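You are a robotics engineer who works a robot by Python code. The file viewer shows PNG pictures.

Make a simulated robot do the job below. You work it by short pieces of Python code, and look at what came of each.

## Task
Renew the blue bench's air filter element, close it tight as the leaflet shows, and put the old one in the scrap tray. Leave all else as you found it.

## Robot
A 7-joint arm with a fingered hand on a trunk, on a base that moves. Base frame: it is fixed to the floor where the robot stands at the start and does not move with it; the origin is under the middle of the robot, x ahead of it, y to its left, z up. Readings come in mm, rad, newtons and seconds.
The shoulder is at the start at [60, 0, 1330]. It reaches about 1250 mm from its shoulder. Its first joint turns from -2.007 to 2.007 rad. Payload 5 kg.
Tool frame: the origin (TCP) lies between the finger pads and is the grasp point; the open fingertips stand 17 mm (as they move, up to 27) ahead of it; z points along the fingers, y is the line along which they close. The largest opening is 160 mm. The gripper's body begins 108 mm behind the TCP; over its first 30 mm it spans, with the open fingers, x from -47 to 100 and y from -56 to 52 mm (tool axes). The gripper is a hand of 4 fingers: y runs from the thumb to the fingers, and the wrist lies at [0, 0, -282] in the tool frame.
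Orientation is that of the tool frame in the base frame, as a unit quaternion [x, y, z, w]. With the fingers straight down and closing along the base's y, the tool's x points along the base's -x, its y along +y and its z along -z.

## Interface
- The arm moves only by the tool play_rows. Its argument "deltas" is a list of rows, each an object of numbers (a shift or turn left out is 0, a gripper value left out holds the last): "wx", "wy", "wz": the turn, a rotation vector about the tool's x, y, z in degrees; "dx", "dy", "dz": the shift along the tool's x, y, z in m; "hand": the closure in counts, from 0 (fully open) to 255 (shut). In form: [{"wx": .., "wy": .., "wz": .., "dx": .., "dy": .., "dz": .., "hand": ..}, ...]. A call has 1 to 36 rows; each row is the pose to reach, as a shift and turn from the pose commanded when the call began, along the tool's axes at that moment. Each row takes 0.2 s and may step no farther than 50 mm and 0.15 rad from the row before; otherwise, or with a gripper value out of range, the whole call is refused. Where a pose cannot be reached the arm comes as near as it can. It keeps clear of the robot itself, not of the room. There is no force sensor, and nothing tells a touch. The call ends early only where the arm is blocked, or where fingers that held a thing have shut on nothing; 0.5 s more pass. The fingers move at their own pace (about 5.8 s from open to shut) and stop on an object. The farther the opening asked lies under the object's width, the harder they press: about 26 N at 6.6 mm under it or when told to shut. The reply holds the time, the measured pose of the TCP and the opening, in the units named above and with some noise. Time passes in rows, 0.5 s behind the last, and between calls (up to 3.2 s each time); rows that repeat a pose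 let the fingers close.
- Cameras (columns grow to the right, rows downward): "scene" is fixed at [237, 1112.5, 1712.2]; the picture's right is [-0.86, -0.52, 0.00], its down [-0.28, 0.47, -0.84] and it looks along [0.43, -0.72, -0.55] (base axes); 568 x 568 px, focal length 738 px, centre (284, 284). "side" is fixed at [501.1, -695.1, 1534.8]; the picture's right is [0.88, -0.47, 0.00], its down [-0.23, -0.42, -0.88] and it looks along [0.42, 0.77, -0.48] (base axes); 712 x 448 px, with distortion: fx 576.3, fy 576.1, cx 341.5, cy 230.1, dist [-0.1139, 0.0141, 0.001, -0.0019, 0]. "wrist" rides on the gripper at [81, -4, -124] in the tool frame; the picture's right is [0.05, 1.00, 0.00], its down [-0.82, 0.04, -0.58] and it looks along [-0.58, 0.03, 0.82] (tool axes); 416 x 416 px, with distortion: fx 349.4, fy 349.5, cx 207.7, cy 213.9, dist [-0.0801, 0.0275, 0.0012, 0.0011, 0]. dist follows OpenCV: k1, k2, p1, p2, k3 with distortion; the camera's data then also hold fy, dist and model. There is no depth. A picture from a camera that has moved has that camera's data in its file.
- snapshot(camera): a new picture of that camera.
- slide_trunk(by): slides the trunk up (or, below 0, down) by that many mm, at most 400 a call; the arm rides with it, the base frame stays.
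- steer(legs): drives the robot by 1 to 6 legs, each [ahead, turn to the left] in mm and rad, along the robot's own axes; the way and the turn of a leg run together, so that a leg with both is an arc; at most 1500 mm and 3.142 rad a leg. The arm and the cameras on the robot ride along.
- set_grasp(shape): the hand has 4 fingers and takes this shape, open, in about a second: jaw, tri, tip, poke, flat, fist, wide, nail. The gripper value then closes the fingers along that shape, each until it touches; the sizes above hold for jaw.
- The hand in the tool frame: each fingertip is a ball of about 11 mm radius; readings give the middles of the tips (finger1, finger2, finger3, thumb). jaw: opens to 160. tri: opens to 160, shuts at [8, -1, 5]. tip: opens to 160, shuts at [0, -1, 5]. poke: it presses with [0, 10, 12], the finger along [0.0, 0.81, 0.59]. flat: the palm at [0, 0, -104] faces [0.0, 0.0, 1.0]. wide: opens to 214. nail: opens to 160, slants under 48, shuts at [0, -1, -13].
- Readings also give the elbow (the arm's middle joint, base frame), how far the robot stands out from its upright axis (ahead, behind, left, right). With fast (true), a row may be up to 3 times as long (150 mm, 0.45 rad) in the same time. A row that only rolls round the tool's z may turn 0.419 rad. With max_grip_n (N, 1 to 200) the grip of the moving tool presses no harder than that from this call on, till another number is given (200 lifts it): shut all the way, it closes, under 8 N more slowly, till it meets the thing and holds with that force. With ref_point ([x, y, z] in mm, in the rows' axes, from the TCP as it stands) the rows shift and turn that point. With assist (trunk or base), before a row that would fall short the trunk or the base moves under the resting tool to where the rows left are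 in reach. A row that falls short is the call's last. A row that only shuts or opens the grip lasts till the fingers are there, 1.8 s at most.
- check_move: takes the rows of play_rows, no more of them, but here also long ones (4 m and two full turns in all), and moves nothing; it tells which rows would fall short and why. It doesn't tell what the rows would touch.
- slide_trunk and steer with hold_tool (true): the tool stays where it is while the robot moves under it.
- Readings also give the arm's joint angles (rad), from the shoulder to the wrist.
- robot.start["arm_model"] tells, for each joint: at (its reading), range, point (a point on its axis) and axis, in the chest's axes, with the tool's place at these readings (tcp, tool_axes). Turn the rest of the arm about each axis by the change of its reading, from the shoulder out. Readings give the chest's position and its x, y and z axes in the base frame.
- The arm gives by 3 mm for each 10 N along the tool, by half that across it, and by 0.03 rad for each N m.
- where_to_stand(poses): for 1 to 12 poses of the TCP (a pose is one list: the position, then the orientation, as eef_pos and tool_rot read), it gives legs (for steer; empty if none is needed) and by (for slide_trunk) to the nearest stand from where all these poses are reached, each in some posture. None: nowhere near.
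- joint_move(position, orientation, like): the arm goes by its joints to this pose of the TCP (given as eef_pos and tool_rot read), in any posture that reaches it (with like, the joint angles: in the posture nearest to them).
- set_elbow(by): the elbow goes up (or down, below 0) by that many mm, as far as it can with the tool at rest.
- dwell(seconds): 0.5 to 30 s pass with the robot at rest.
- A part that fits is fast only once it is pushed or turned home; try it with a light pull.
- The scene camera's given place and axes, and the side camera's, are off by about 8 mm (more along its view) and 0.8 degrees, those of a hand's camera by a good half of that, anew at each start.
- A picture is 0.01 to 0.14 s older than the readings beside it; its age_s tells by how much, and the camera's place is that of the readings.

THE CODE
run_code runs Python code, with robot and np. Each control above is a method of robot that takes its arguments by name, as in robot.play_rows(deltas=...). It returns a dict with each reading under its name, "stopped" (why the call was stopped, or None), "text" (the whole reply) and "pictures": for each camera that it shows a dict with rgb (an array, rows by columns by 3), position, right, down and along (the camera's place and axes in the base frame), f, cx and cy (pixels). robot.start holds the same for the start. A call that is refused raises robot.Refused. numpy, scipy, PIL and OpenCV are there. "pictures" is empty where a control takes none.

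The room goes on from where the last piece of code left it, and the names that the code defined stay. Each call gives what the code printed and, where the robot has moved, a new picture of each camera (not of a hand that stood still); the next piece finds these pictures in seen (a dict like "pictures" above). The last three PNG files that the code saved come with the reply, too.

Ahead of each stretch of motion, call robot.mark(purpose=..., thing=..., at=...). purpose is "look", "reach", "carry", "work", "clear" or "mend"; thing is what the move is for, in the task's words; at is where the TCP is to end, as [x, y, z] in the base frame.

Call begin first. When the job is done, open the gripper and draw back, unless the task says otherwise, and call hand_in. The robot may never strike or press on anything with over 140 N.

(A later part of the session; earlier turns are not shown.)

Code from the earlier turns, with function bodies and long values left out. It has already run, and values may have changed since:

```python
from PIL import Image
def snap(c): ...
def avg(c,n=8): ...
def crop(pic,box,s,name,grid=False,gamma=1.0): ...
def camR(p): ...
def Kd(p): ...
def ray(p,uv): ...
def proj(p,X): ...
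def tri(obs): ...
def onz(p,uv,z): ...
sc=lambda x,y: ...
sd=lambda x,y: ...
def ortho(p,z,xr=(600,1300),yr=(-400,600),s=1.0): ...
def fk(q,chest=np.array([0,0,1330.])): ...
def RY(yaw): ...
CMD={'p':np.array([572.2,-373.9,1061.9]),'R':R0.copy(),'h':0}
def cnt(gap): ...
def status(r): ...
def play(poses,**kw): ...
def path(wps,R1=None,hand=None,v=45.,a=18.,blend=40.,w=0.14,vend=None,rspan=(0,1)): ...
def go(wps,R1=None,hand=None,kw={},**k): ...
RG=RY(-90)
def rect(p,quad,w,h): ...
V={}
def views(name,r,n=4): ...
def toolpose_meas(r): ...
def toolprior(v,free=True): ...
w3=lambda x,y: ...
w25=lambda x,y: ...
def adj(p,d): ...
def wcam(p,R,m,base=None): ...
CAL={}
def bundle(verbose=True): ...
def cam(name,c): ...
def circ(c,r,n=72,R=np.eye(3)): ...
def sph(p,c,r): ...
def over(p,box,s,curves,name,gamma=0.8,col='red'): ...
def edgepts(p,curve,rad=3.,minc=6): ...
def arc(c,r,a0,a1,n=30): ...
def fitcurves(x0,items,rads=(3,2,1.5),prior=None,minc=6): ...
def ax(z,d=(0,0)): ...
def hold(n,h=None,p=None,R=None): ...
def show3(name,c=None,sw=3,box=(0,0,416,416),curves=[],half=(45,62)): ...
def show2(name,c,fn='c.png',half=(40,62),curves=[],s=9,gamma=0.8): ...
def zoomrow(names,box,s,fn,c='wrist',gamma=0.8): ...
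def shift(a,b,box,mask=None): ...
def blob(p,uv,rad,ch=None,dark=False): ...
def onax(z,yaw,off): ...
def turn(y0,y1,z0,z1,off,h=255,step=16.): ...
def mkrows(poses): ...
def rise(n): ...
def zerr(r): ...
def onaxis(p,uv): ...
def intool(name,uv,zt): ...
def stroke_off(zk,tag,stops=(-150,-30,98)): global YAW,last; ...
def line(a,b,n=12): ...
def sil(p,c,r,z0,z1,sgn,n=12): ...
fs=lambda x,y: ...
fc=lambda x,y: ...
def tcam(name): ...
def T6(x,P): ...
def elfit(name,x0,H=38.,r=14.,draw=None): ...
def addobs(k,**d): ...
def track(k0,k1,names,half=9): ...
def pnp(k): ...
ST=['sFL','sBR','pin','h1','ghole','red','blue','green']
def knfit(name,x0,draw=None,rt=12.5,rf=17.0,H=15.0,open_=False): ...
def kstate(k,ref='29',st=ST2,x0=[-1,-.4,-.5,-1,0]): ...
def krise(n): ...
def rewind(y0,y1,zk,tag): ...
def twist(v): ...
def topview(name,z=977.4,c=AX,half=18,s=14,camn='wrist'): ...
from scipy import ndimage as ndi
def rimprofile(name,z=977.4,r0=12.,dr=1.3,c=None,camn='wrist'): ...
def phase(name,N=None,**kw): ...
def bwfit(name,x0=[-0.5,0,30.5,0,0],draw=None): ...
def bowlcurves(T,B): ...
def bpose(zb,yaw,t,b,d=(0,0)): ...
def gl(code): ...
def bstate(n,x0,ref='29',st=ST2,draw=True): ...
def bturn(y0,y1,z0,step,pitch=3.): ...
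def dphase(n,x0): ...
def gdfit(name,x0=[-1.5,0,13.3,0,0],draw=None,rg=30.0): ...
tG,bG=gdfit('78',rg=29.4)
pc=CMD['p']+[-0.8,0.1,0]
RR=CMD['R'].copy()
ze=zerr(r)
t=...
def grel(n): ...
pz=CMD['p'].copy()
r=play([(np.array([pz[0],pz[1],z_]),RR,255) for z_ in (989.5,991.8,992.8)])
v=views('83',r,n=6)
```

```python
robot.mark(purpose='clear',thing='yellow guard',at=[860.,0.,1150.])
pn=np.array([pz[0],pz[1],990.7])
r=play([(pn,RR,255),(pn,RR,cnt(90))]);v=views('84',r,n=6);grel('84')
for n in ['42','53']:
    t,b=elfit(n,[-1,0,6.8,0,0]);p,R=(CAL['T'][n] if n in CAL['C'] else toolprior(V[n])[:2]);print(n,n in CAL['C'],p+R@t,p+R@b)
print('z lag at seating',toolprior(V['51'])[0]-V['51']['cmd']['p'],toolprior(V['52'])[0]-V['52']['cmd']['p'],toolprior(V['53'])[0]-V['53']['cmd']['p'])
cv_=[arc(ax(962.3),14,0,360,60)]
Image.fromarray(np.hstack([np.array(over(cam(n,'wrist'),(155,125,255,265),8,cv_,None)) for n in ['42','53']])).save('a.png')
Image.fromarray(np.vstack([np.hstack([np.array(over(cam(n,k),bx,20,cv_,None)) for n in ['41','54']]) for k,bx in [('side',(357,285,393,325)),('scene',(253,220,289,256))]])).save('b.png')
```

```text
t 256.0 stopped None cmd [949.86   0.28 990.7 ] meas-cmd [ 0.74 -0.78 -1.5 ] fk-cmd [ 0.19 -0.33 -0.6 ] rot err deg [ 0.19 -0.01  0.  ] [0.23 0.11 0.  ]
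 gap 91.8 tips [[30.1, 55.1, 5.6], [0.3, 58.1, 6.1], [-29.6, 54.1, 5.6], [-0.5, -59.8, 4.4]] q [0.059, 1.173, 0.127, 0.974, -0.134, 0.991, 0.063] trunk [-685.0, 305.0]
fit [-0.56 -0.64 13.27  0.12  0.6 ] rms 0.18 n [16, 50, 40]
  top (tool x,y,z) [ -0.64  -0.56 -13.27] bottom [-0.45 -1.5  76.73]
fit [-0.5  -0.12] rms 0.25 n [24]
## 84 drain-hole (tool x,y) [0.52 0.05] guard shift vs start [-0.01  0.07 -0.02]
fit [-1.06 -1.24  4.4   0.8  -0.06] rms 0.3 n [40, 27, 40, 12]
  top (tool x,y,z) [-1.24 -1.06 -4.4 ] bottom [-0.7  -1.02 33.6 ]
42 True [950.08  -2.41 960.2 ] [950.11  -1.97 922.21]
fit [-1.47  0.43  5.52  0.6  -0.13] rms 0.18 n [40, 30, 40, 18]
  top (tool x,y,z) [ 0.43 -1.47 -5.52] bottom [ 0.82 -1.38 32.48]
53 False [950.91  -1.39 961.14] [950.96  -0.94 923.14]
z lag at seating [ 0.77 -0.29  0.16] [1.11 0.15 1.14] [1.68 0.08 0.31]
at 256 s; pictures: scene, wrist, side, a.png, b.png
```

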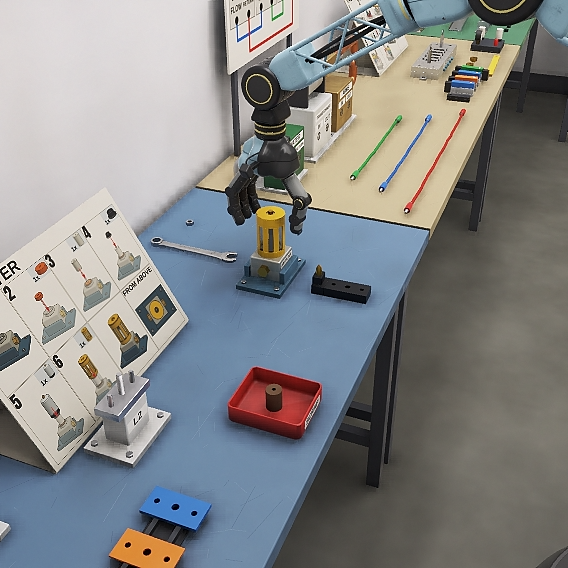

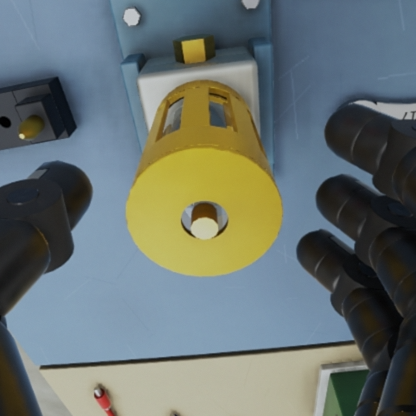

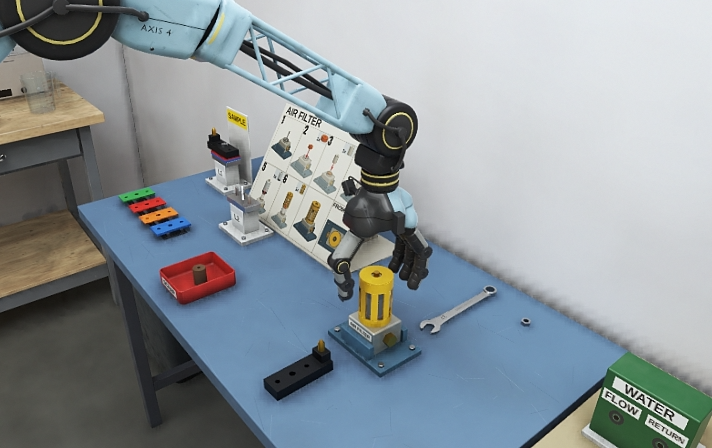

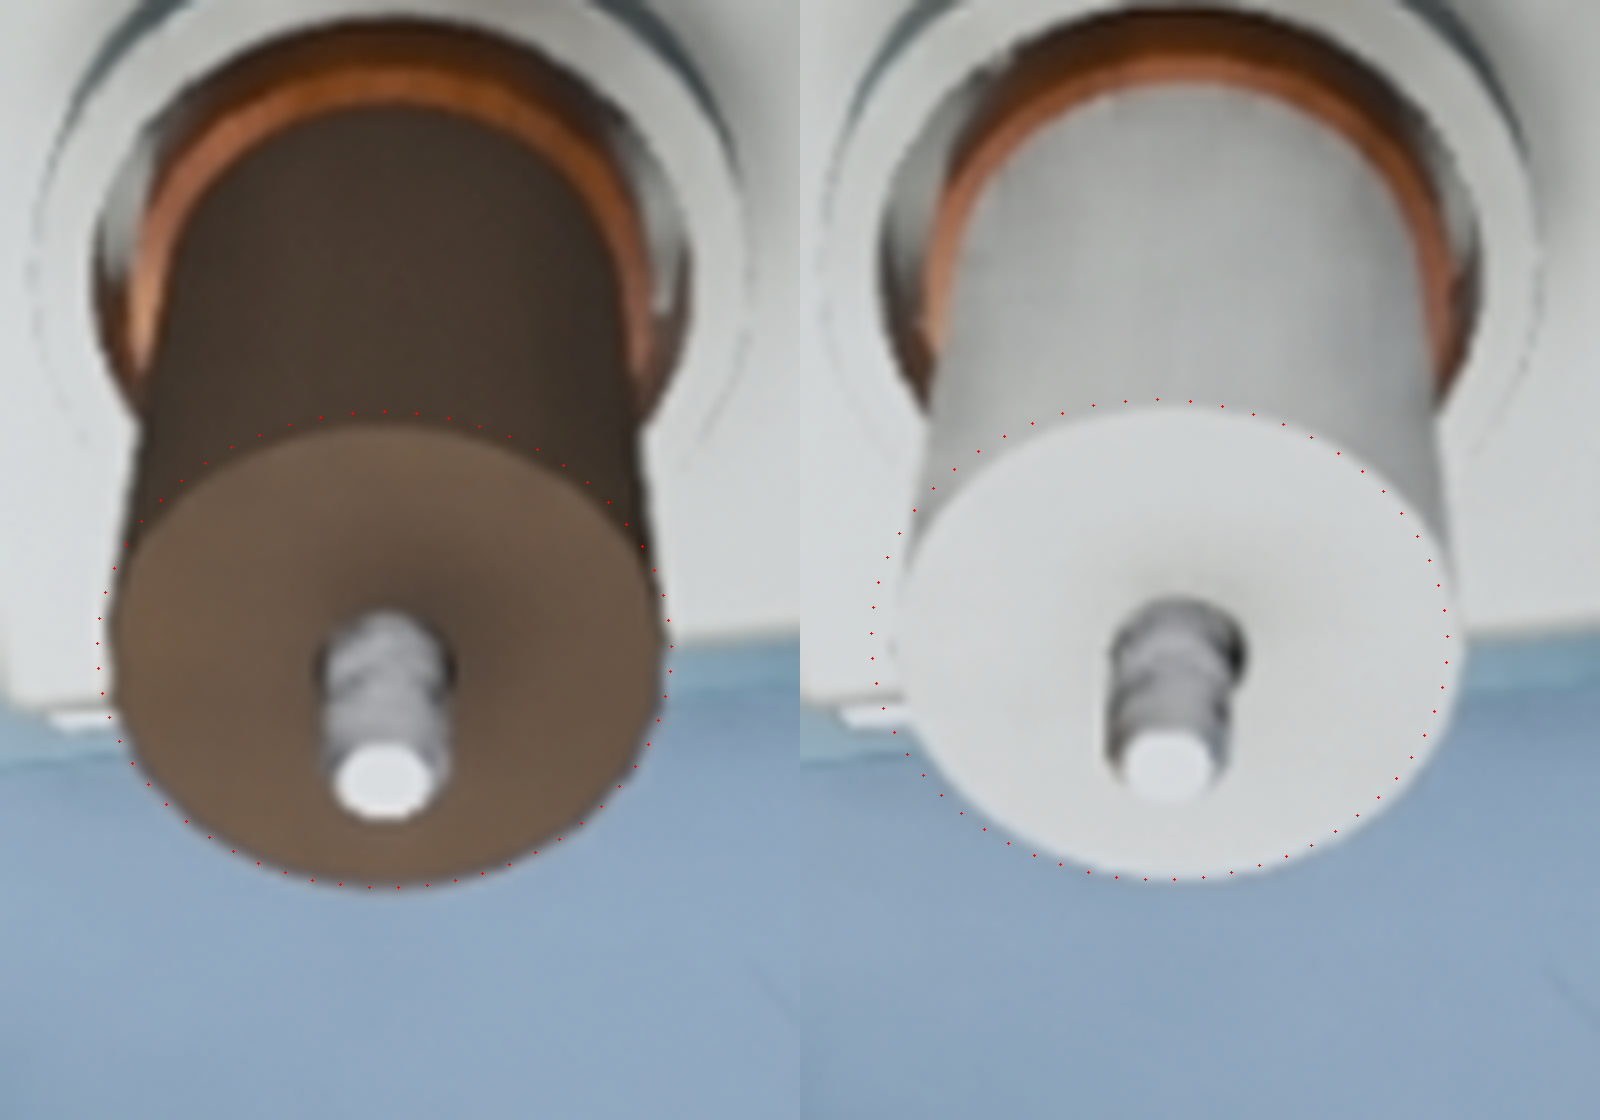

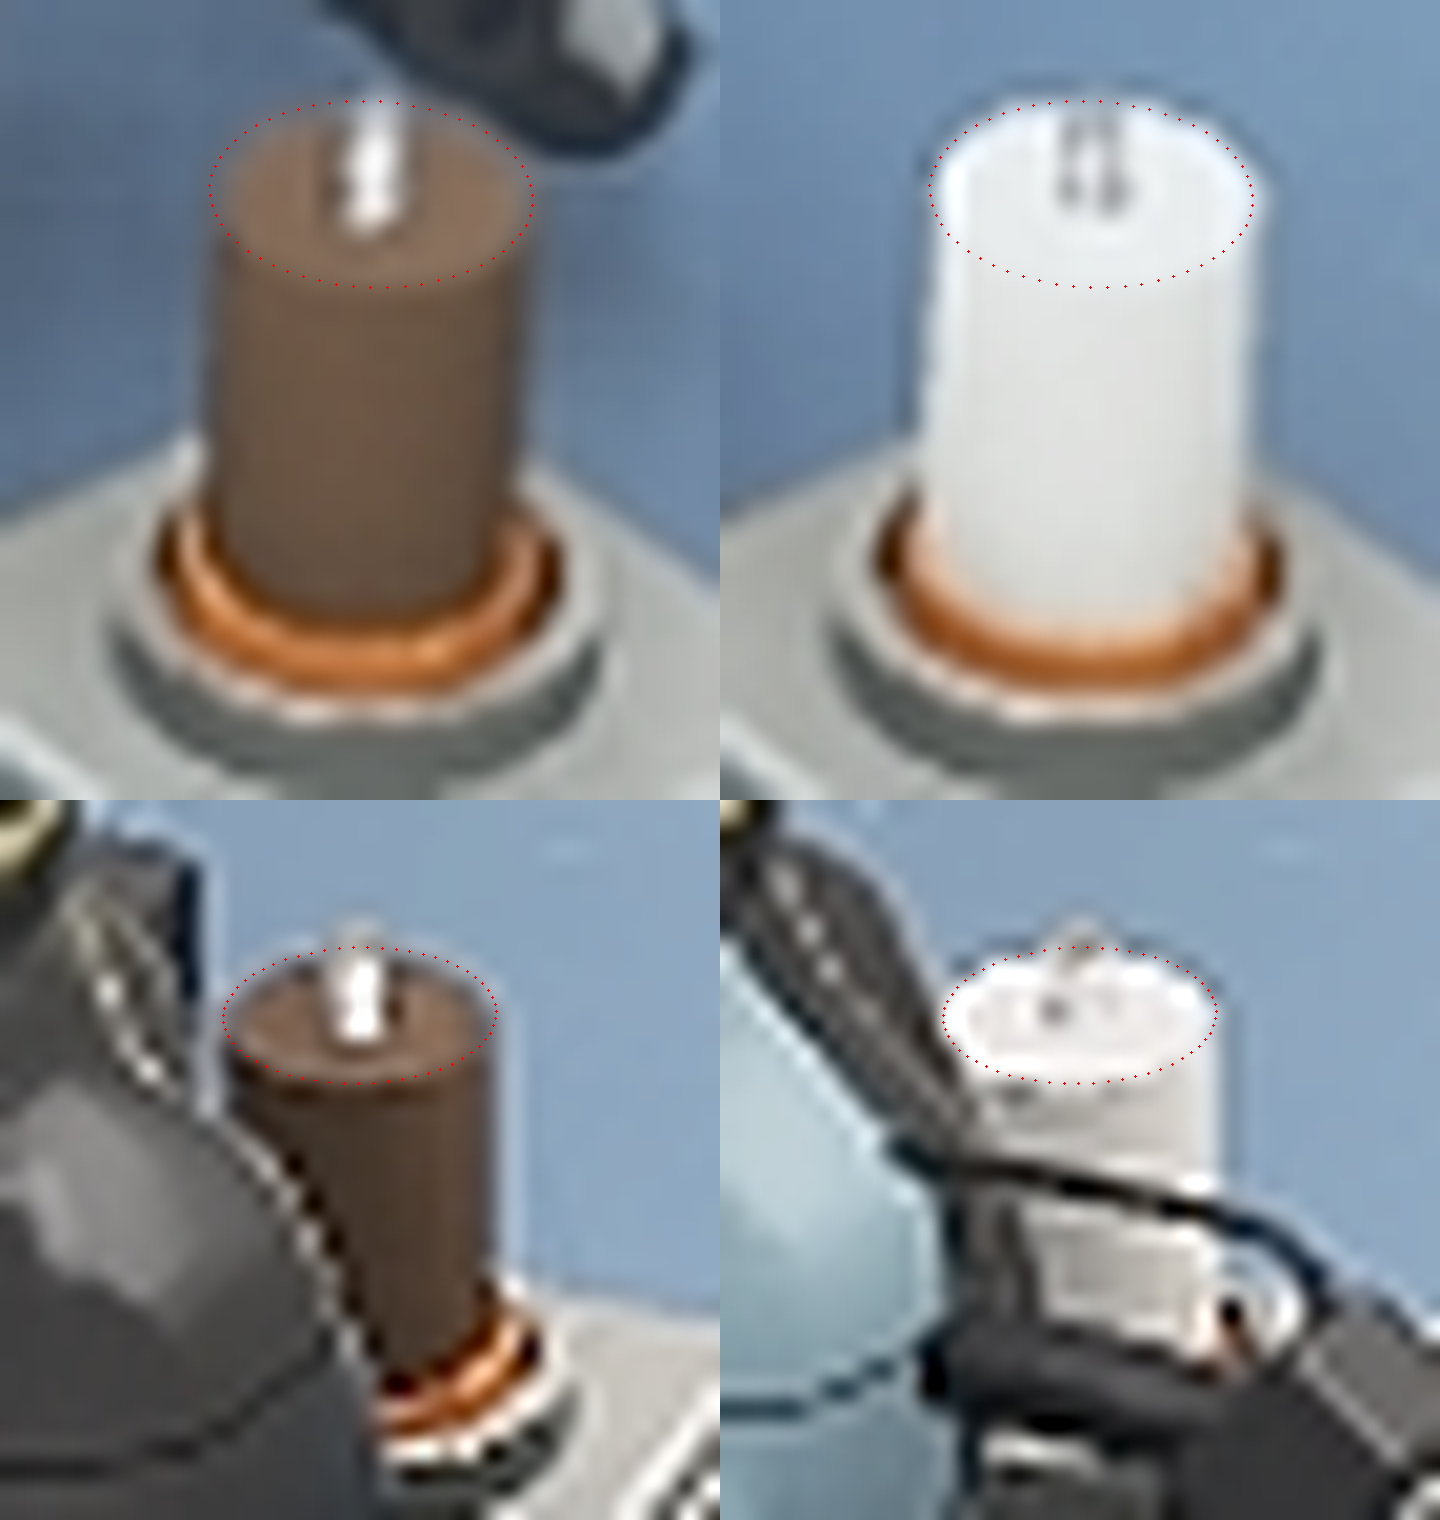

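```python
def edges(n,k,rows,cols):
    a=(V[n][k]['rgb'].astype(float)/255)**2.2;pr=a[rows[0]:rows[1],cols[0]:cols[1]].mean(0)
    xs=np.arange(0,len(pr)-1,0.02);pi=np.stack([ndi.map_coordinates(pr[:,c],[xs],order=3,mode='nearest') for c in range(3)],1)
    g=np.linalg.norm(np.gradient(pi,axis=0),axis=1)**2;m=len(xs)//2;o=[]
    for sl in (slice(0,m),slice(m,None)):
        gg=g[sl];x=xs[sl];i=gg.argmax();w=gg*(np.abs(x-x[i])<1.2);o.append((w*x).sum()/w.sum()+cols[0]+.5)
    return np.round([np.mean(o),o[1]-o[0]],2)
for n in ['22','24','29','39','40','41','42','43','52','53','54','55','56','57','58','59','60','61','62','63','64','65','66','67','68','70']:
    print(n,'side',edges(n,'side',(304,309),(363,387)),'scene',edges(n,'scene',(239,244),(261,282)))
Image.fromarray(np.vstack([np.hstack([np.array(over(cam(n,'wrist'),(160,95,250,265),5,[],None)) for n in row]) for row in (['42','43','52','53'],['29','56','59','66'])])).save('a.png')
```

```text
22 side [375.23  16.4 ] scene [271.05   5.93]
24 side [375.17  16.3 ] scene [271.02  13.93]
29 side [375.2   16.36] scene [271.03  13.9 ]
39 side [375.2   16.34] scene [271.03  13.89]
40 side [375.18  16.32] scene [273.41   9.13]
41 side [375.19  16.33] scene [273.52   8.91]
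42 side [375.14  16.47] scene [271.09  14.  ]
43 side [374.21  18.62] scene [270.99  13.92]
52 side [377.36  11.43] scene [269.53  13.12]
53 side [374.66  16.84] scene [270.57  15.28]
54 side [375.16  15.96] scene [270.88  13.96]
55 side [375.17  15.94] scene [270.51  15.  ]
56 side [375.19  15.91] scene [270.46  15.06]
57 side [375.14  16.  ] scene [270.91  14.06]
58 side [375.18  15.92] scene [270.94  14.04]
59 side [375.1   16.03] scene [270.92  14.04]
60 side [375.18  15.9 ] scene [270.95  14.05]
61 side [375.08  16.04] scene [270.93  14.04]
62 side [375.2   15.86] scene [270.93  14.08]
63 side [375.15  15.95] scene [273.59   8.77]
64 side [378.16  15.5 ] scene [270.96  14.06]
65 side [375.18  15.94] scene [270.95  14.06]
66 side [375.21  15.83] scene [270.93  14.05]
67 side [375.19  15.85] scene [269.73   7.33]
68 side [375.2   15.86] scene [267.35  10.18]
70 side [375.16  15.97] scene [270.95  14.08]
at 256 s; pictures: a.png
```

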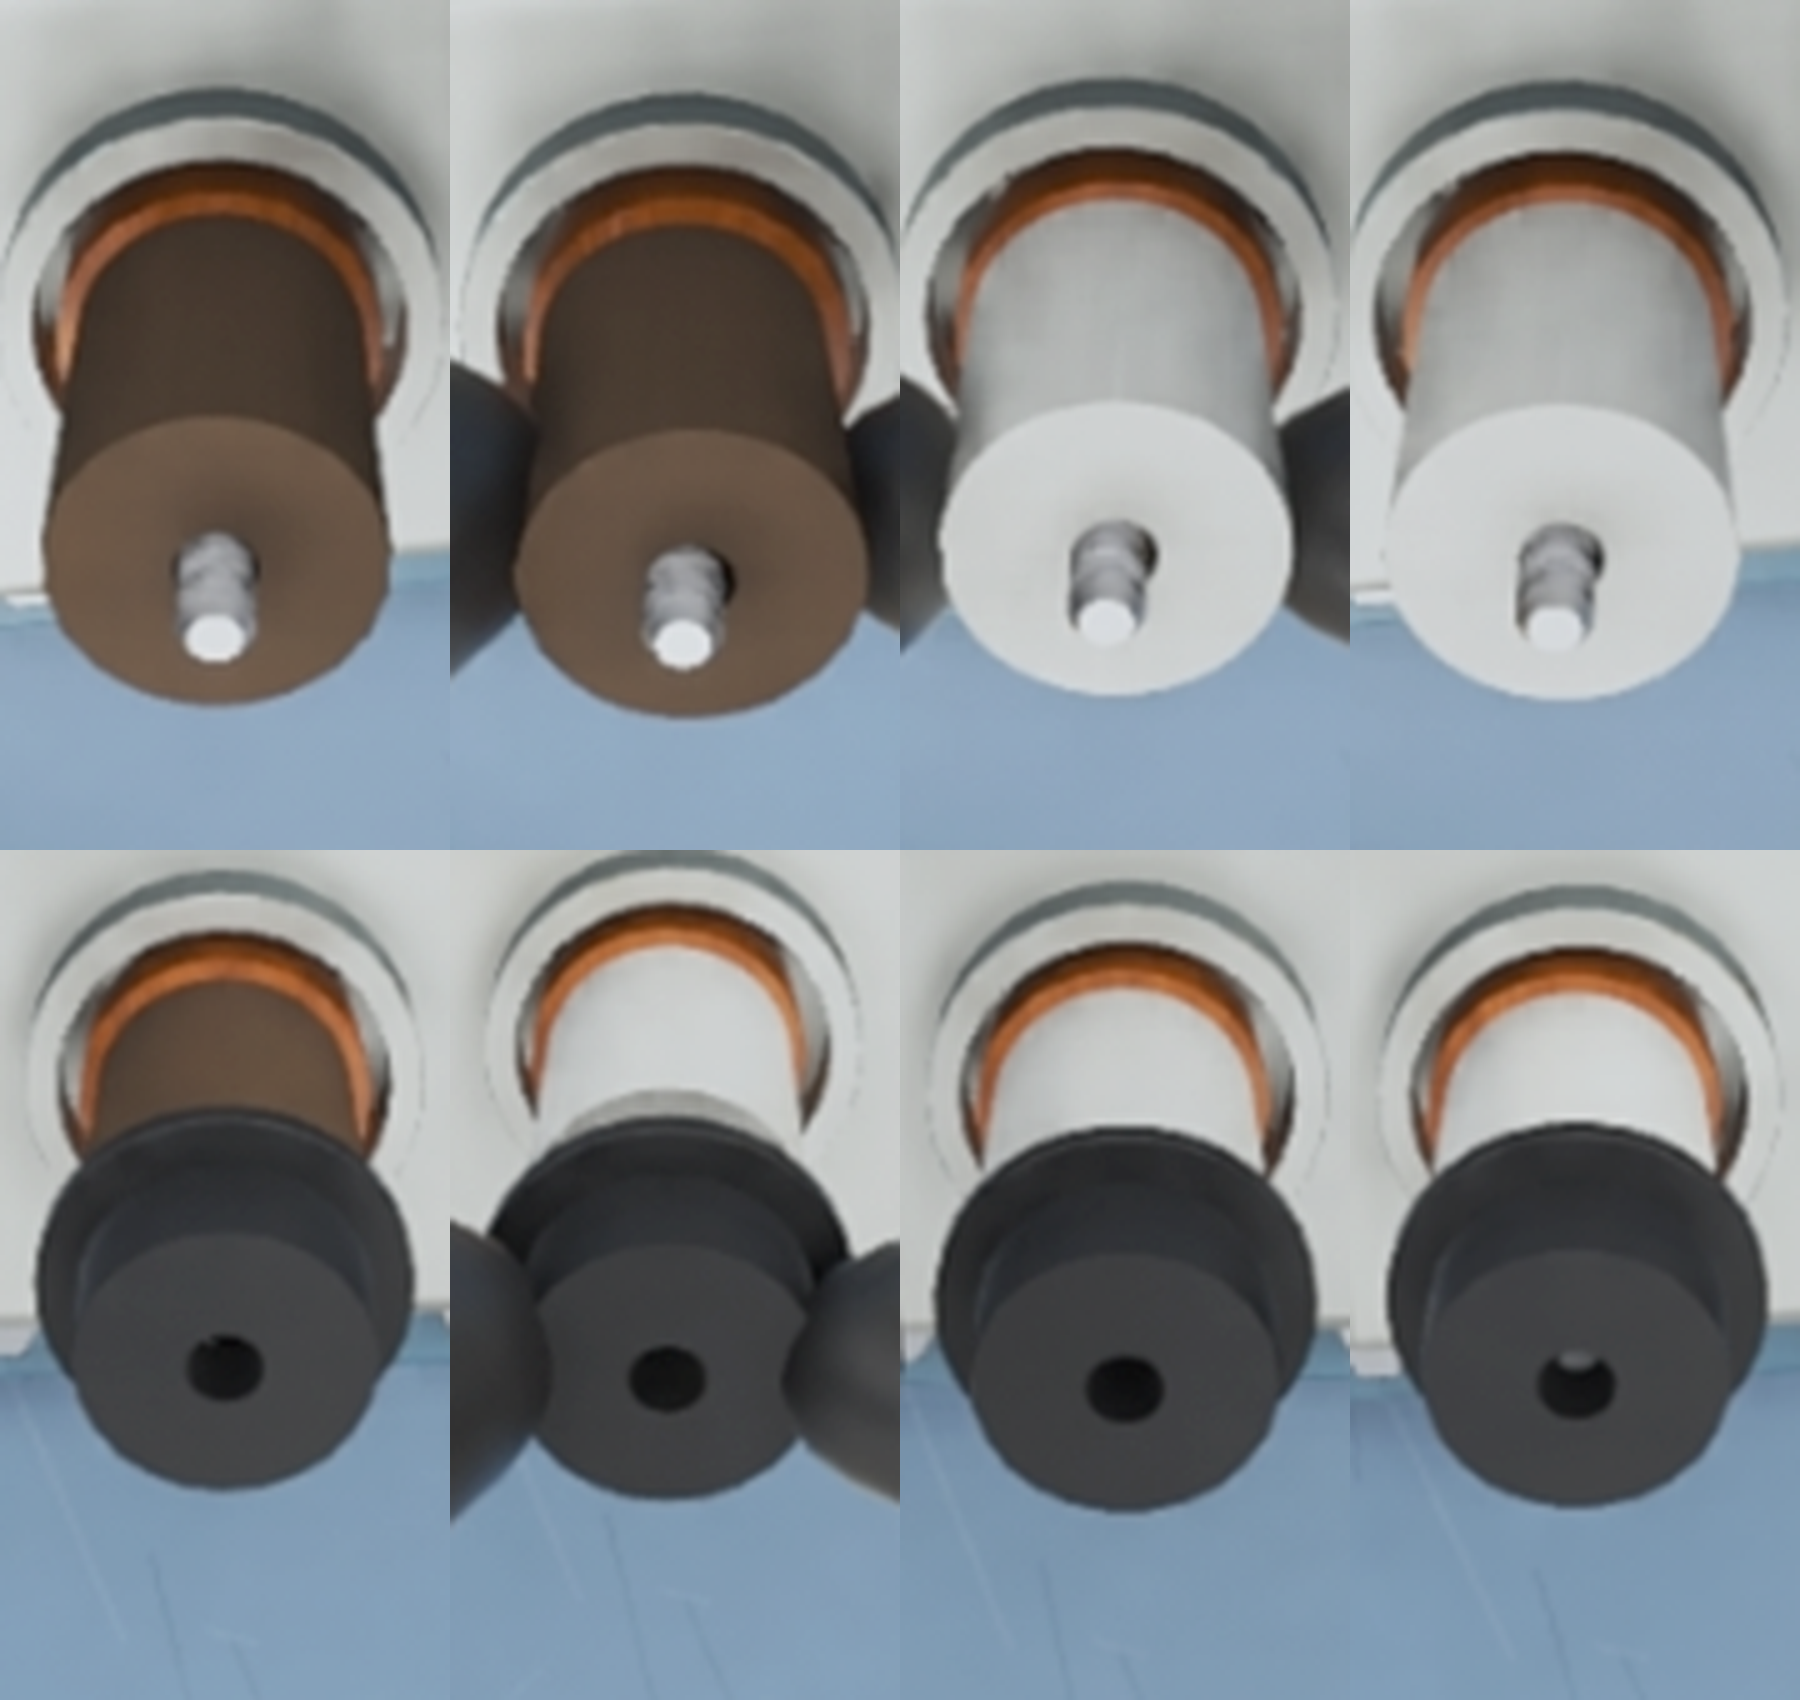

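```python
pe=np.array([860.,0.,1150.])
ps=path([[CMD['p'][0],CMD['p'][1],1085],pe],RG,cnt(90),v=36,a=10,blend=40,vend=10)
c=robot.check_move(deltas=mkrows(ps))['text'];assert 'every row is in reach' in c
robot.mark(purpose='clear',thing='yellow guard',at=pe.tolist())
r=play(ps);v=views('85',r,n=8)
print('guard vs start',shift(V['0']['side'],v['side'],(362,270,388,324)),shift(V['0']['scene'],v['scene'],(260,210,283,256)))
for k,fn in [('scene','a.png'),('side','b.png')]:
    A=V['0'][k]['rgb'].astype(float);B_=v[k]['rgb'].astype(float);B2=B_*np.median(A/np.maximum(B_,1),axis=(0,1))
    Df=np.clip(np.abs(ndi.gaussian_filter(A-B2,(0.7,0.7,0)))*5,0,255)
    Image.fromarray((np.hstack if k=='scene' else np.vstack)([A,B_,Df]).astype(np.uint8)).save(fn)
Image.fromarray(np.hstack([np.array(crop(v['scene'],(0,180,200,480),4,None)),np.array(crop(v['side'],(235,90,435,390),4,None))])).save('c.png')
```

```text
t 258.3 stopped None cmd [ 860.    0. 1150.] meas-cmd [-0.5  0.8 -1.8] fk-cmd [-0.54  0.42 -0.09] rot err deg [ 0.16 -0.16  0.16] [ 0.24 -0.11 -0.07]
 gap 89.7 tips [[30.1, 55.1, 5.6], [0.6, 55.6, 6.6], [-29.6, 54.1, 5.6], [0.1, -58.5, 3.6]] q [0.082, 0.806, 0.134, 1.344, -0.11, 0.997, 0.072] trunk [-685.0, 305.0]
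guard vs start [-0.04 -0.02] [-0.02 -0.02]
at 258 s; pictures: scene, wrist, side, a.png, b.png, c.png
```

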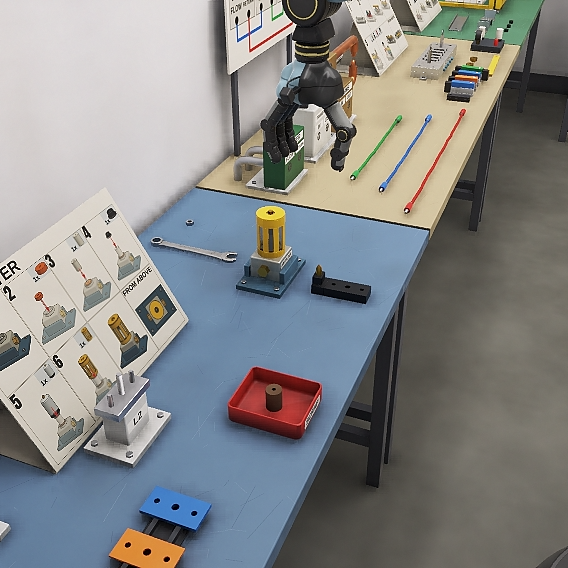

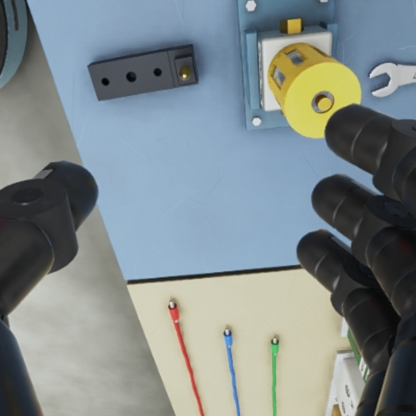

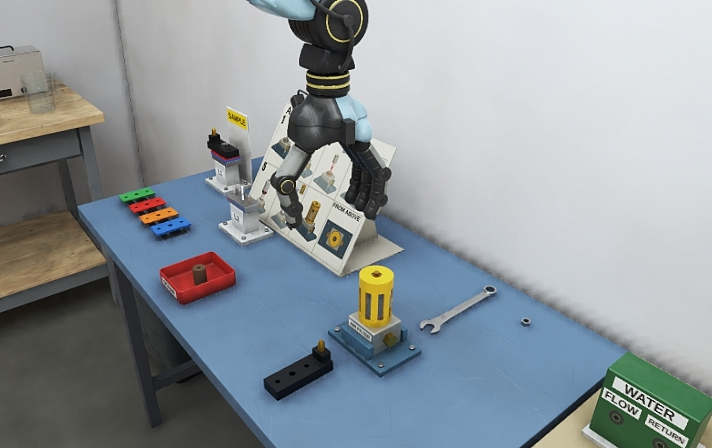

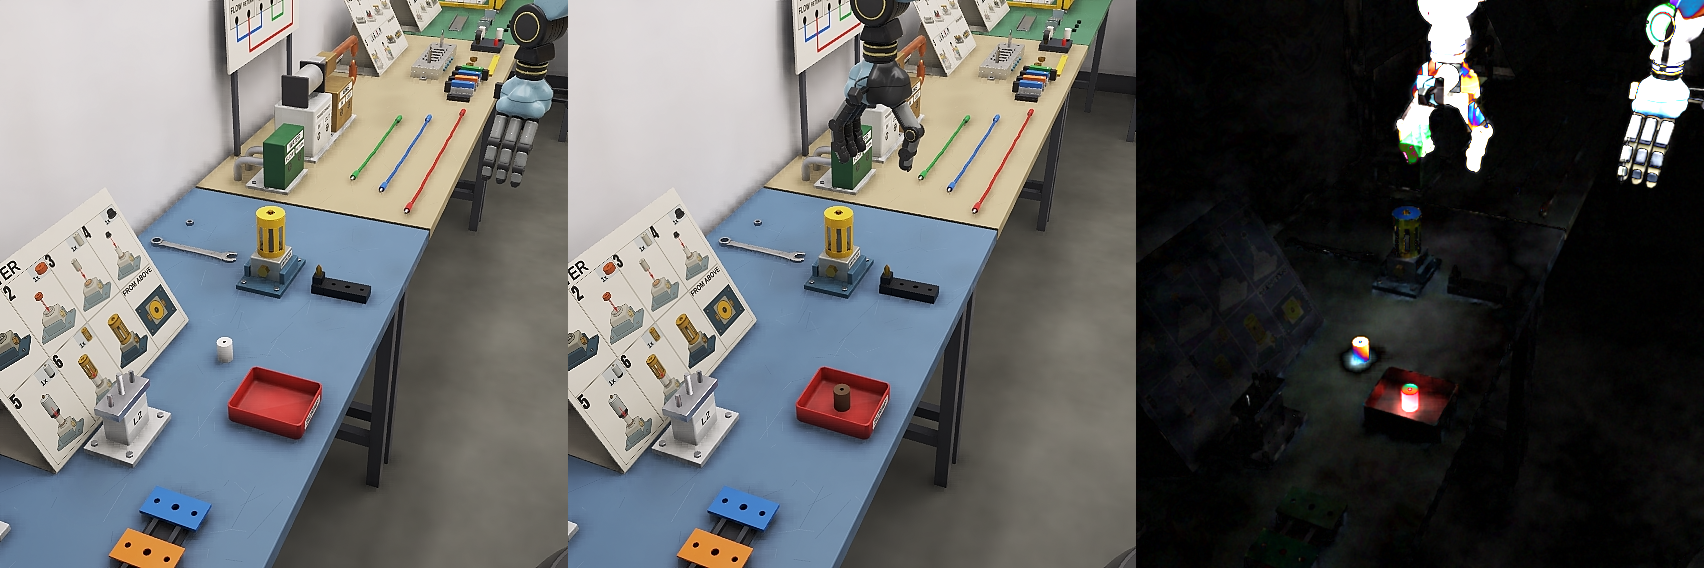

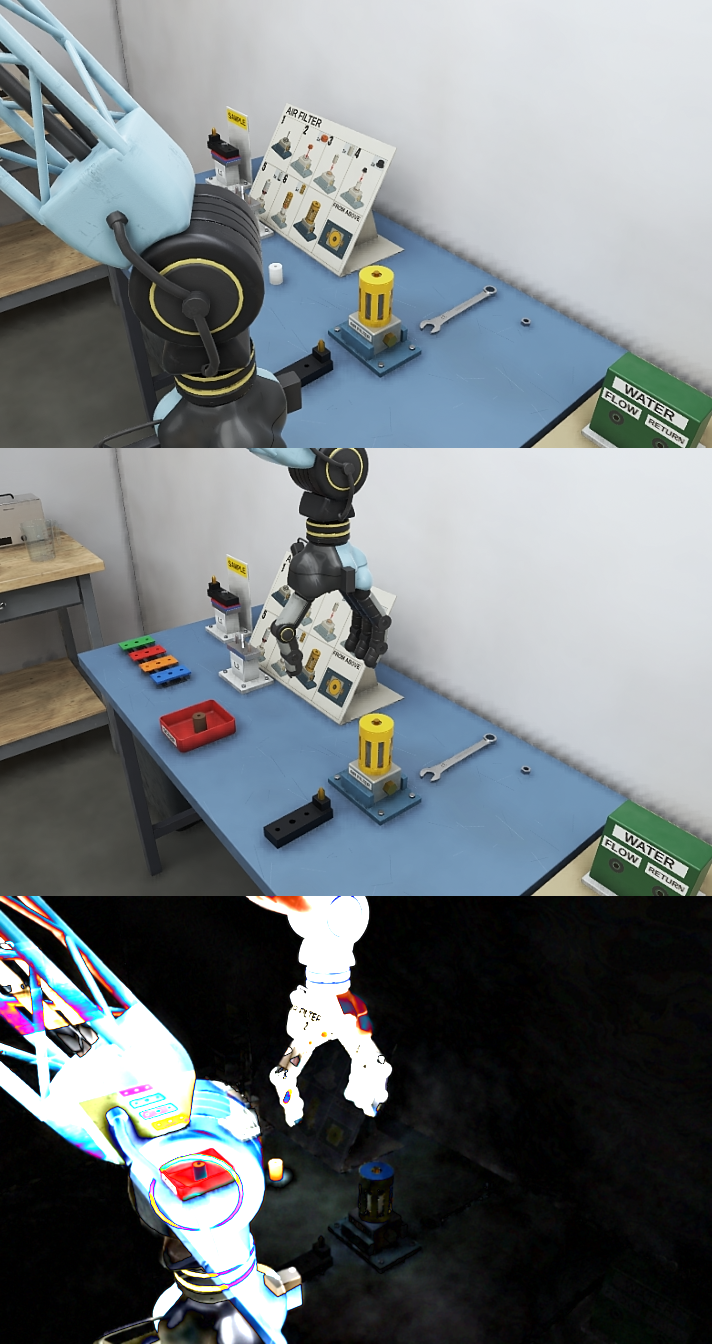

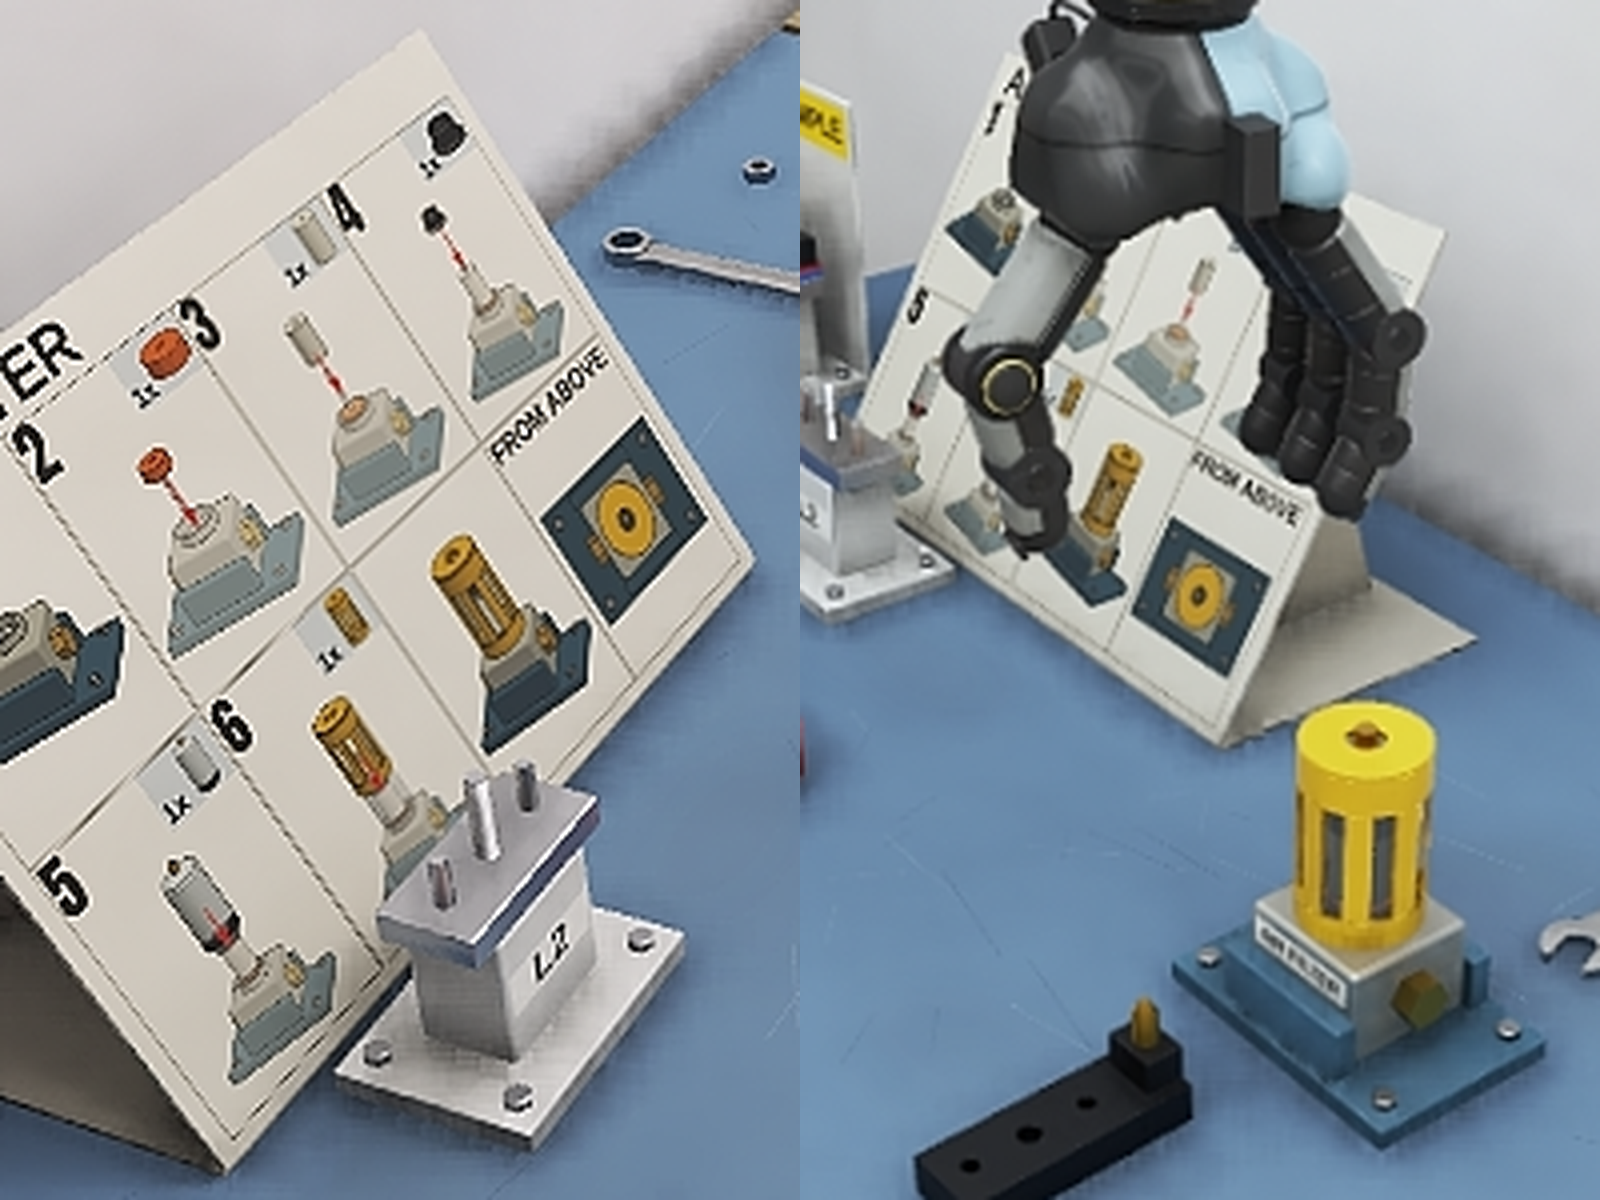

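Request:
hand_in()

```text
Handed in.
```

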